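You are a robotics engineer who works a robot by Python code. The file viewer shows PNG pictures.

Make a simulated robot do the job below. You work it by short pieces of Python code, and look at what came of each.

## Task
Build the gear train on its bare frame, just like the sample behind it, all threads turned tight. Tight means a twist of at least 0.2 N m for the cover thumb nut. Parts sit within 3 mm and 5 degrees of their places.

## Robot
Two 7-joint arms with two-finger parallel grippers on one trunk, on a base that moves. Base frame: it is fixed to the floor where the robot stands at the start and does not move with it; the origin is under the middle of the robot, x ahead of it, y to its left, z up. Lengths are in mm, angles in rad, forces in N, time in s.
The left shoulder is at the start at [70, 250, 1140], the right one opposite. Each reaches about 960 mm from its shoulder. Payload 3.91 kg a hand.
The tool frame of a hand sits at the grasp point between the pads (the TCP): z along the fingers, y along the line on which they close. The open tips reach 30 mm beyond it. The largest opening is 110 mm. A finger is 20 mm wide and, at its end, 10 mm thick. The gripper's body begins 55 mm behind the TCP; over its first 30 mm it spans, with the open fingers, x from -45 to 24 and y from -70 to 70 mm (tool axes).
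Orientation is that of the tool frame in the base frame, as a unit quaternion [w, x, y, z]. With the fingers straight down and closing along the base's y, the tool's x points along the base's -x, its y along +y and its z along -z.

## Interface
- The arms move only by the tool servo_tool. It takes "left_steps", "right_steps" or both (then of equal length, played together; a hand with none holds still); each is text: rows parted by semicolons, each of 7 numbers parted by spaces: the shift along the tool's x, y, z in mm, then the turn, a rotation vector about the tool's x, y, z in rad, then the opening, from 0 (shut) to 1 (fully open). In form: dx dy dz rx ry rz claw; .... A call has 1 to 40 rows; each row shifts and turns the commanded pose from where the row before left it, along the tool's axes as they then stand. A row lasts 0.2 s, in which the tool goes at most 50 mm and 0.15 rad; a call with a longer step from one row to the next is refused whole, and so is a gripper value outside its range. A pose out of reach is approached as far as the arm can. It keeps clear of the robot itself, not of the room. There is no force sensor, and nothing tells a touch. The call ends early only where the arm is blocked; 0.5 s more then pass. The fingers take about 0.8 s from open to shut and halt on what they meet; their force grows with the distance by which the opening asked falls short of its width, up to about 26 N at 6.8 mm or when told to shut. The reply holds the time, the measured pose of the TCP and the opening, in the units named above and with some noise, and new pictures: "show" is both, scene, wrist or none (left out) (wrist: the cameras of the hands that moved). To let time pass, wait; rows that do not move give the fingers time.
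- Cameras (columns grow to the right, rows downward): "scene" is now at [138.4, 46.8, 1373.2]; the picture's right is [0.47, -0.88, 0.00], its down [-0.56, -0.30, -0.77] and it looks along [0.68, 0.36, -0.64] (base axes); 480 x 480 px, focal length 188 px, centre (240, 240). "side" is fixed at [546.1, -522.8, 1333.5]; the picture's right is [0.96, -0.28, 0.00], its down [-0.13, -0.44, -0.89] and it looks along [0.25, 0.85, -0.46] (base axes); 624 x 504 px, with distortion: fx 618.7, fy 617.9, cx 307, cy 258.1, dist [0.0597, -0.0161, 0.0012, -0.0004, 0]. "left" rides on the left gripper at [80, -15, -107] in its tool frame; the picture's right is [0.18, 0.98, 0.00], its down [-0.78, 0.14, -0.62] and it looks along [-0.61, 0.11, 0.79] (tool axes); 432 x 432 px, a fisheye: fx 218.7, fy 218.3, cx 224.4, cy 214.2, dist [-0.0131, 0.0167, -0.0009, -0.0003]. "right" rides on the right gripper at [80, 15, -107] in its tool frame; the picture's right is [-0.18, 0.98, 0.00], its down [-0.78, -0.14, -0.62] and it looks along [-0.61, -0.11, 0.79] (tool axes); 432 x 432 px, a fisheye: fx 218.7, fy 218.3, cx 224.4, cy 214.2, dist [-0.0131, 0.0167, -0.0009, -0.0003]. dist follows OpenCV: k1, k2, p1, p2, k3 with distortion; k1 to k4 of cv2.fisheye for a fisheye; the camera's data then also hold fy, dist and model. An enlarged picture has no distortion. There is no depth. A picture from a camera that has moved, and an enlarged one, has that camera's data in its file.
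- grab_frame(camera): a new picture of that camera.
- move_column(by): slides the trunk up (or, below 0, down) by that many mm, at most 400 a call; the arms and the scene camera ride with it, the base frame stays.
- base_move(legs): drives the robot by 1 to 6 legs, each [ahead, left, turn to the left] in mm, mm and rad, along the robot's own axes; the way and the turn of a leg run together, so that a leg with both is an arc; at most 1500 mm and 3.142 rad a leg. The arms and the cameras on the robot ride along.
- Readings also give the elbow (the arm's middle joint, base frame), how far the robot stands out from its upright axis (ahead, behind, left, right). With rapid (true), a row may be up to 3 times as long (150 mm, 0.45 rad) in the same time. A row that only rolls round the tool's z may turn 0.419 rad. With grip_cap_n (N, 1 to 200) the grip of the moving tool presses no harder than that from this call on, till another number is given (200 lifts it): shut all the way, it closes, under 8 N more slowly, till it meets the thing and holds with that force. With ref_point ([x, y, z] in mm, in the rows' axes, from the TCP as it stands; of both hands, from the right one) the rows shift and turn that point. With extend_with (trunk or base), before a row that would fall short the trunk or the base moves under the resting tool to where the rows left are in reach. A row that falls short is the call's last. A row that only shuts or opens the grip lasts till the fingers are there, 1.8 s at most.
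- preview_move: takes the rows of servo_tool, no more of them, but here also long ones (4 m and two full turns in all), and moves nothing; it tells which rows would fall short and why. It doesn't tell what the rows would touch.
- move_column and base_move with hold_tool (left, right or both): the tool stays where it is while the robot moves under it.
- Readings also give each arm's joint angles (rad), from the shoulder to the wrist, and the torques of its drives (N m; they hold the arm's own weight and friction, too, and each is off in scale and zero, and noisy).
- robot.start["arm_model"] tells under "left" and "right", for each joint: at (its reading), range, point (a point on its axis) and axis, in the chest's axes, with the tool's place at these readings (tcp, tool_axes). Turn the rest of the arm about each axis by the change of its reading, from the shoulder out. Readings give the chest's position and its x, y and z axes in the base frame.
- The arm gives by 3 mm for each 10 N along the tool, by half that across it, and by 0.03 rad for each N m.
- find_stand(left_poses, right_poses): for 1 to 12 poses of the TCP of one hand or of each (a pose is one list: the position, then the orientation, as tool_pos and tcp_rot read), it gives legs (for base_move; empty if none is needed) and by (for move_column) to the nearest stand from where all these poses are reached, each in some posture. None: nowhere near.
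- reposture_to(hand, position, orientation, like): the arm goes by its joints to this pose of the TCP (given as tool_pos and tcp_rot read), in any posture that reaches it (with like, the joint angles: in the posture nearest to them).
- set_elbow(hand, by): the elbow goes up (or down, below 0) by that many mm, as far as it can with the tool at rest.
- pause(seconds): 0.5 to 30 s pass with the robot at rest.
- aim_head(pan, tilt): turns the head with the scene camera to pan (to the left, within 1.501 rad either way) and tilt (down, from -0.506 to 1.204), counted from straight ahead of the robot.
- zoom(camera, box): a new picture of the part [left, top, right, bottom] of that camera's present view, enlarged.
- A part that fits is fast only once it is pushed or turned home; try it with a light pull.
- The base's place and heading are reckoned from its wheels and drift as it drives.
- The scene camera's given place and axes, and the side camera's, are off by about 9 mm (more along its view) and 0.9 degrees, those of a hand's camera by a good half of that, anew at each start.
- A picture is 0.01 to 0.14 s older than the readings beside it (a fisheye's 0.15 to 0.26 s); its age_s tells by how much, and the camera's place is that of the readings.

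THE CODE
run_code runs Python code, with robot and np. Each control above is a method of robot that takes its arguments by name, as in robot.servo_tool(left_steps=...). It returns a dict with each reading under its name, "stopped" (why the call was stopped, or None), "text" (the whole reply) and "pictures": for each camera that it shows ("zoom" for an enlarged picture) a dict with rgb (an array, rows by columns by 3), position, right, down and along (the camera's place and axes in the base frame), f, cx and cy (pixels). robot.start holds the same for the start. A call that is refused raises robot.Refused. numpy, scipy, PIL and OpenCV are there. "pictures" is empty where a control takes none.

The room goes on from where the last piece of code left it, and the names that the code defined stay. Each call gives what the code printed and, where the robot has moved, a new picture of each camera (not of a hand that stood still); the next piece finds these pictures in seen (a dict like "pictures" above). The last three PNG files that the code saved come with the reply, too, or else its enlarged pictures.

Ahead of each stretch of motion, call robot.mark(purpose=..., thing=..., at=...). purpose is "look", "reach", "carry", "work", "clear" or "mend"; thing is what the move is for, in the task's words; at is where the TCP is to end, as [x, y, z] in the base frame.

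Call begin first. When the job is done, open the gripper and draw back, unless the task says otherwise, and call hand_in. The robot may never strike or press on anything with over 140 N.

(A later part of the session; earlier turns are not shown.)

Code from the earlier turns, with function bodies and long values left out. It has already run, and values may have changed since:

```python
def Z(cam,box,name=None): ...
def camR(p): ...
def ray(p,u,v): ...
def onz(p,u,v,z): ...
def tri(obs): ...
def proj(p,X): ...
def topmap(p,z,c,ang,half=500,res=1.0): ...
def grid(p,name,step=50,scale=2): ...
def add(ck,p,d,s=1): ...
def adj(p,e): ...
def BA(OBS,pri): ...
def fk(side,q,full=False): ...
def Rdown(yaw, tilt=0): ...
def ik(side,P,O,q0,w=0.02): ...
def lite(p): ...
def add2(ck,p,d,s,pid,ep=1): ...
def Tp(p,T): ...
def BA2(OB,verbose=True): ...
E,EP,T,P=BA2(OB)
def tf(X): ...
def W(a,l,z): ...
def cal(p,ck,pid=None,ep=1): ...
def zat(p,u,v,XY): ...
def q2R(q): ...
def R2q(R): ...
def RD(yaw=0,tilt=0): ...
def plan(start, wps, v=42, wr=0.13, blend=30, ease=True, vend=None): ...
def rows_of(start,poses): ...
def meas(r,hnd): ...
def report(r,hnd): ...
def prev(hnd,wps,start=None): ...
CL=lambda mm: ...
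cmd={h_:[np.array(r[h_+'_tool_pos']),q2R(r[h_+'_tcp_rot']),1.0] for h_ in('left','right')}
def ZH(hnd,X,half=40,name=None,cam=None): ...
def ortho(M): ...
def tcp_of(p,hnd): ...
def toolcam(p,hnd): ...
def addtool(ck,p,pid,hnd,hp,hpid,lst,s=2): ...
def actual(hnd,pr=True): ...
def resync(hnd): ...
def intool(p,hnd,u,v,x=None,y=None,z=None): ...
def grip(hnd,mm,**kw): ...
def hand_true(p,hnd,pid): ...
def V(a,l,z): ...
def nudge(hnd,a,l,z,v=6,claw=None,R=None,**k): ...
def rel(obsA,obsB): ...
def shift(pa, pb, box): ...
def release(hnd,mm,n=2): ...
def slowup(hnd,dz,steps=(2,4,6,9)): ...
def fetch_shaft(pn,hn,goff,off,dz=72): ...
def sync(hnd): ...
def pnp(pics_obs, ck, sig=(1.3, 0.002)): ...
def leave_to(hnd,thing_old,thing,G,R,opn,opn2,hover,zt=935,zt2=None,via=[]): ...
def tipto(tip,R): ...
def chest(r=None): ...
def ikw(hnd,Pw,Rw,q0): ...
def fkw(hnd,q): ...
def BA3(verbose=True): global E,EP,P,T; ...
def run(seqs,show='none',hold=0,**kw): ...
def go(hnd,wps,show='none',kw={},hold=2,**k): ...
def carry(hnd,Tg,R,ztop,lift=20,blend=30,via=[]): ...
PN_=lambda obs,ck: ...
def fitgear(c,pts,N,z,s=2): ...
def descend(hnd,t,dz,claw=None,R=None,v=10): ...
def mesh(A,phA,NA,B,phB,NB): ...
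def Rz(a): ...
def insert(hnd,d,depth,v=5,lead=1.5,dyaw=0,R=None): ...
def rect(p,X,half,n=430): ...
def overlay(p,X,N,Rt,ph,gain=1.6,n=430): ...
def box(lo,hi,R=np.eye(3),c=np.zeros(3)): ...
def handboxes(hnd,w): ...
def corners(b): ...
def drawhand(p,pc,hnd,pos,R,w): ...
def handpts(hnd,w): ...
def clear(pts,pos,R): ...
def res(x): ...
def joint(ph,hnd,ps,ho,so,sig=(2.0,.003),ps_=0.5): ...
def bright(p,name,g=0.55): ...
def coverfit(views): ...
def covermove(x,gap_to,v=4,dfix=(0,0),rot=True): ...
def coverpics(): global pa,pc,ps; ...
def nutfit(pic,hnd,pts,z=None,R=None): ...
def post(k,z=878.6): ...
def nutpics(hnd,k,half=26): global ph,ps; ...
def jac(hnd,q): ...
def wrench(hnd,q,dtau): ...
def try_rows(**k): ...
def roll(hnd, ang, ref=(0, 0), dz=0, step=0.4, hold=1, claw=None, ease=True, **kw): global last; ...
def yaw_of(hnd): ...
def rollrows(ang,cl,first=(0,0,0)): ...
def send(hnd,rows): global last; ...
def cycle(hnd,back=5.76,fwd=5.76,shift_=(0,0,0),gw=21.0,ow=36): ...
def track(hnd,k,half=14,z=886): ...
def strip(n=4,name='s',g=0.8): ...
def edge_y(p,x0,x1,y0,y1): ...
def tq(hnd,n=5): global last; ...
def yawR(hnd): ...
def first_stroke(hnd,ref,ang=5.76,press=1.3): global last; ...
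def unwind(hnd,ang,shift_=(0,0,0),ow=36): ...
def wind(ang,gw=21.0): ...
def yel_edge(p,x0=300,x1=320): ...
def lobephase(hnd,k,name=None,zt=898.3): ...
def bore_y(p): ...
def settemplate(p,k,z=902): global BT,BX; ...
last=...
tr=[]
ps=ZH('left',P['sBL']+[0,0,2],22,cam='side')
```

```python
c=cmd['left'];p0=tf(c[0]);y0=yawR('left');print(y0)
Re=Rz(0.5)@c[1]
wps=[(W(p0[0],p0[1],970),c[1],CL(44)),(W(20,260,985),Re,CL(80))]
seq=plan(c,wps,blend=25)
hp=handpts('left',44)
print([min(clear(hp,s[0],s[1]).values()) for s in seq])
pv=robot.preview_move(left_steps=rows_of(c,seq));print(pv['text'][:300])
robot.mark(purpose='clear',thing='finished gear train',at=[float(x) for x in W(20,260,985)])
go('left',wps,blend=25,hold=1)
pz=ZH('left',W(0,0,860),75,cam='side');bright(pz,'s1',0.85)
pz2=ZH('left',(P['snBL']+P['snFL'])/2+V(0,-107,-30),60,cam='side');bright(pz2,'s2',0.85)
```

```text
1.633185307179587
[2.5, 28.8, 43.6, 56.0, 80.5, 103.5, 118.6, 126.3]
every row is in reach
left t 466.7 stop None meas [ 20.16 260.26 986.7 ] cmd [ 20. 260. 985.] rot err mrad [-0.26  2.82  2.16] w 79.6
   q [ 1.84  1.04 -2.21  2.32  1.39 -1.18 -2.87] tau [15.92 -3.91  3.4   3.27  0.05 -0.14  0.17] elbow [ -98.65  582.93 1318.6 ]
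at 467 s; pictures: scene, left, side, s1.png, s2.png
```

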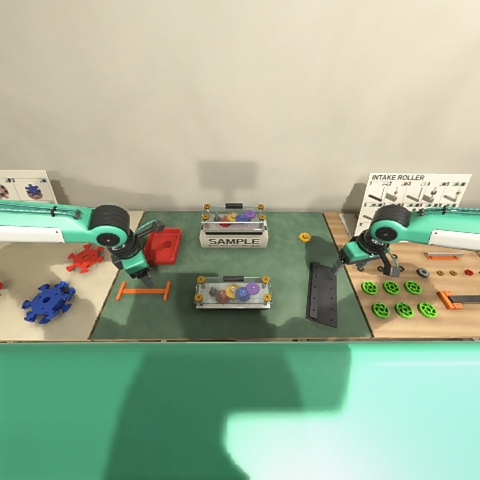

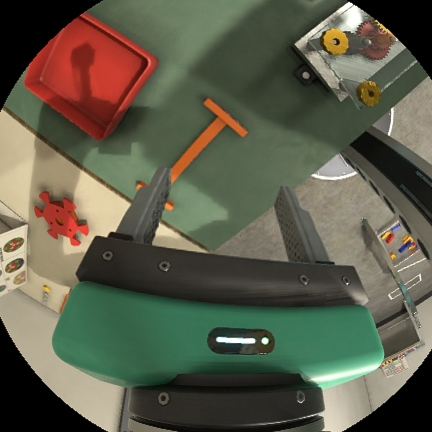

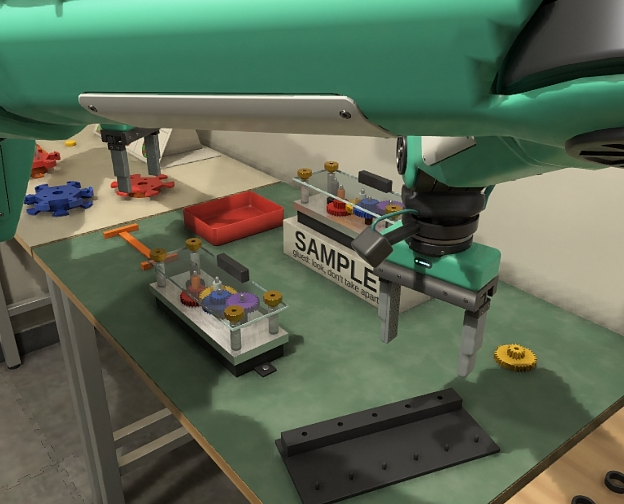

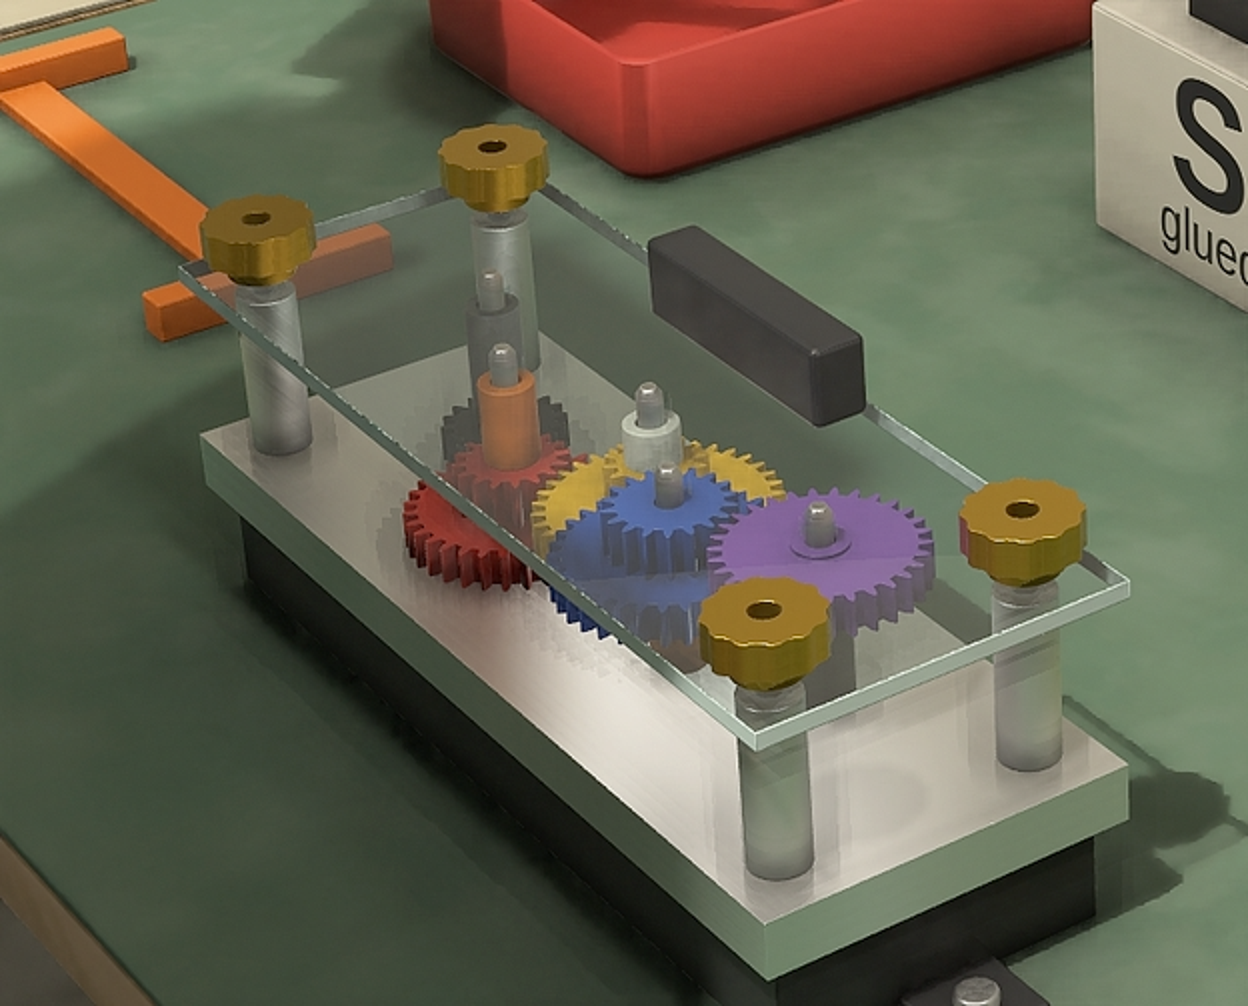

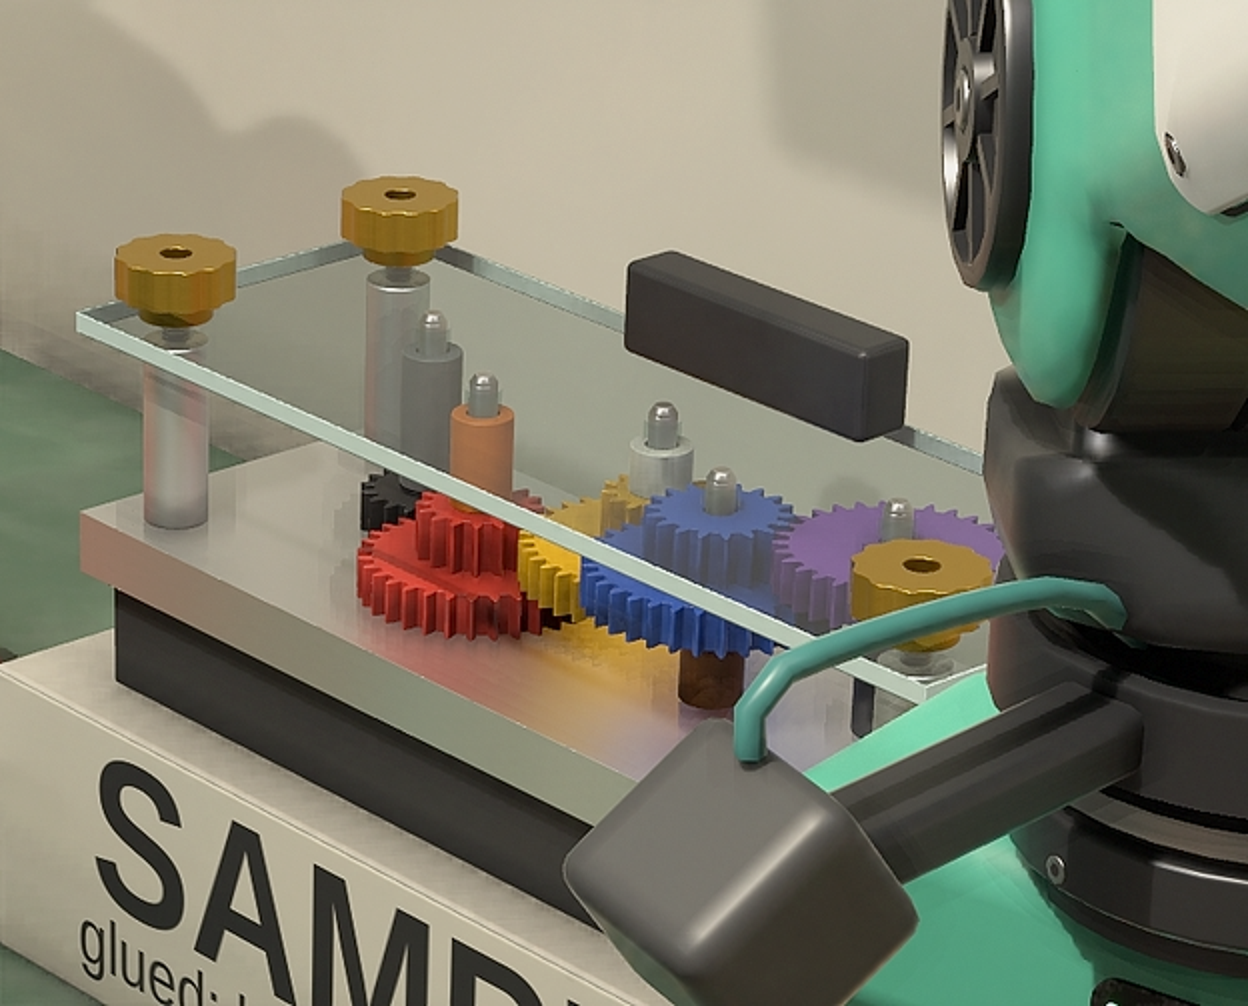

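```python
a=Z('scene',[185,245,281,341]);bright(a,'c1',0.9)
b=Z('scene',[187,175,283,271]);bright(b,'c2',0.9)
c_=Z('scene',[95,130,395,430]);bright(c_,'c3',0.9)
```

```text
at 467 s; pictures: c1.png, c2.png, c3.png
```

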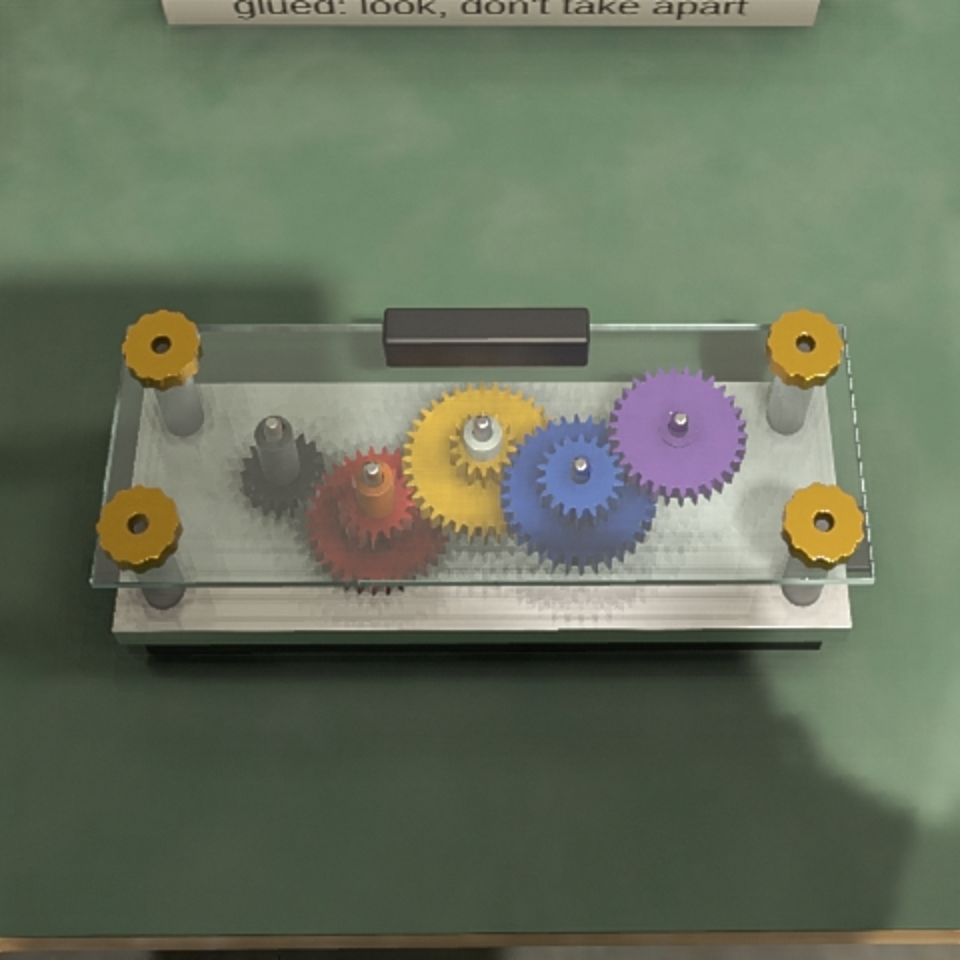

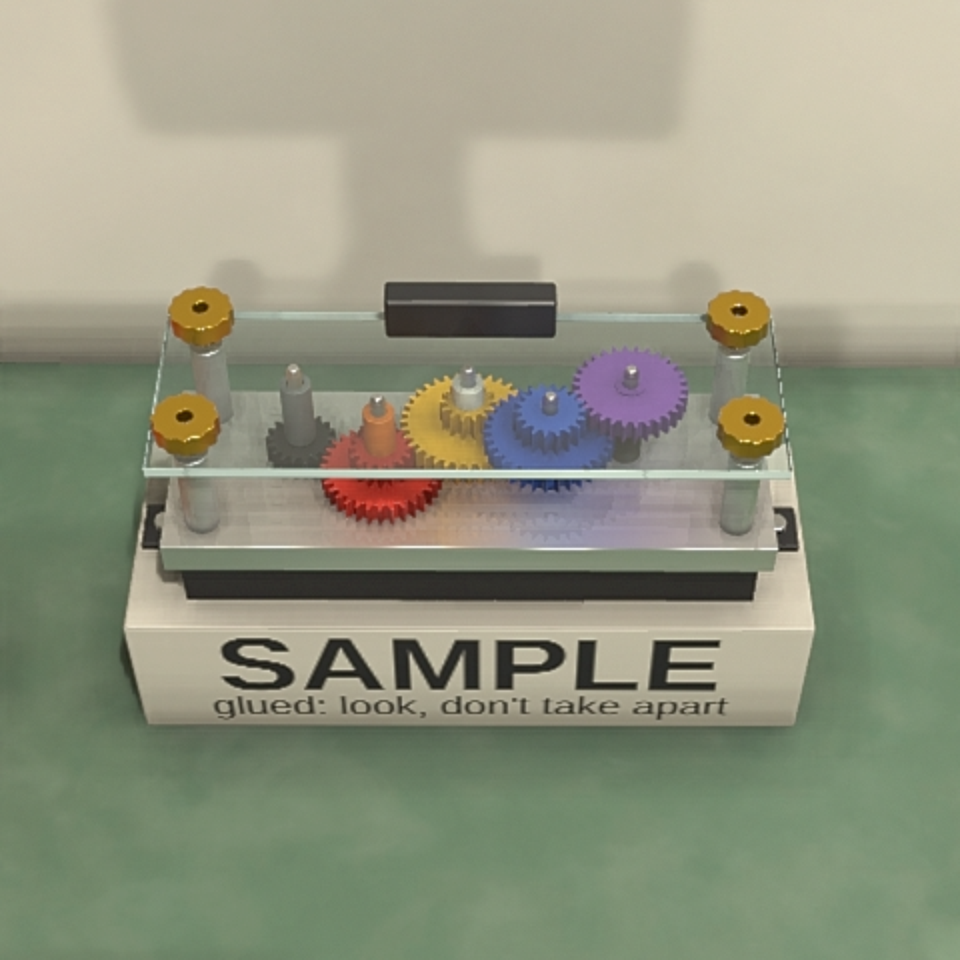

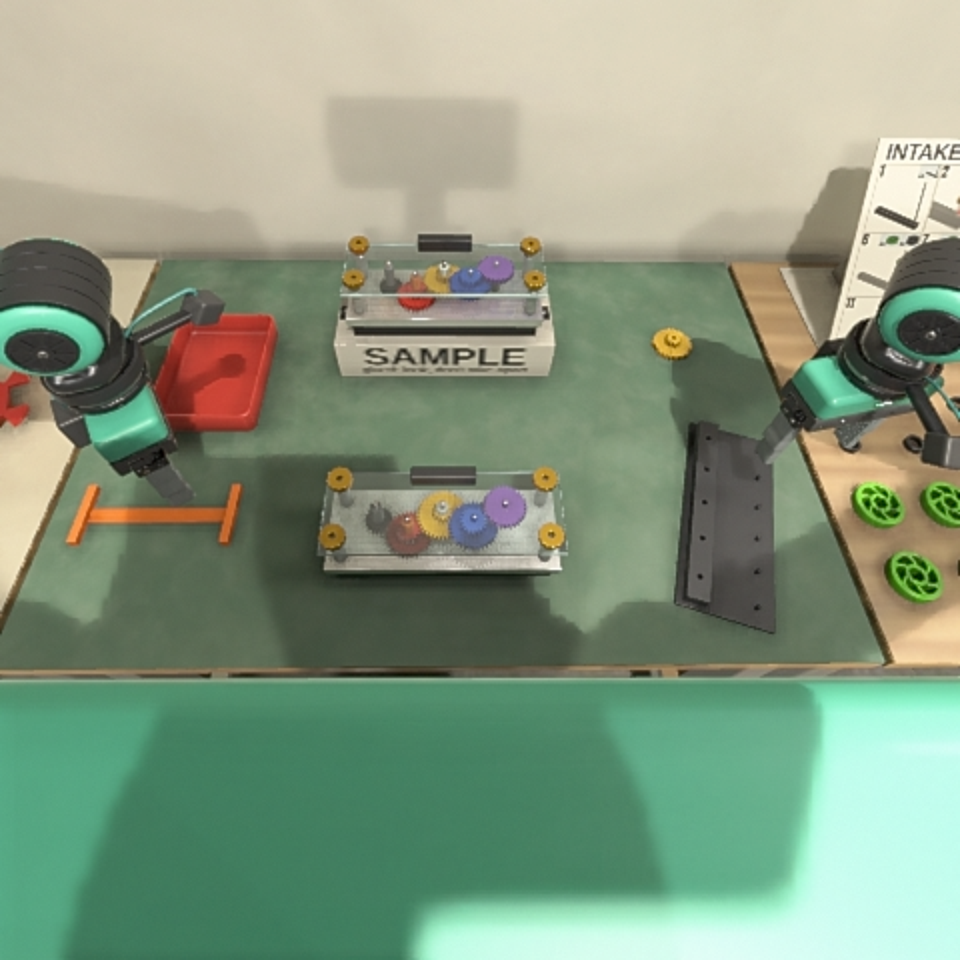

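Request:
hand_in()

```text
Handed in.
```

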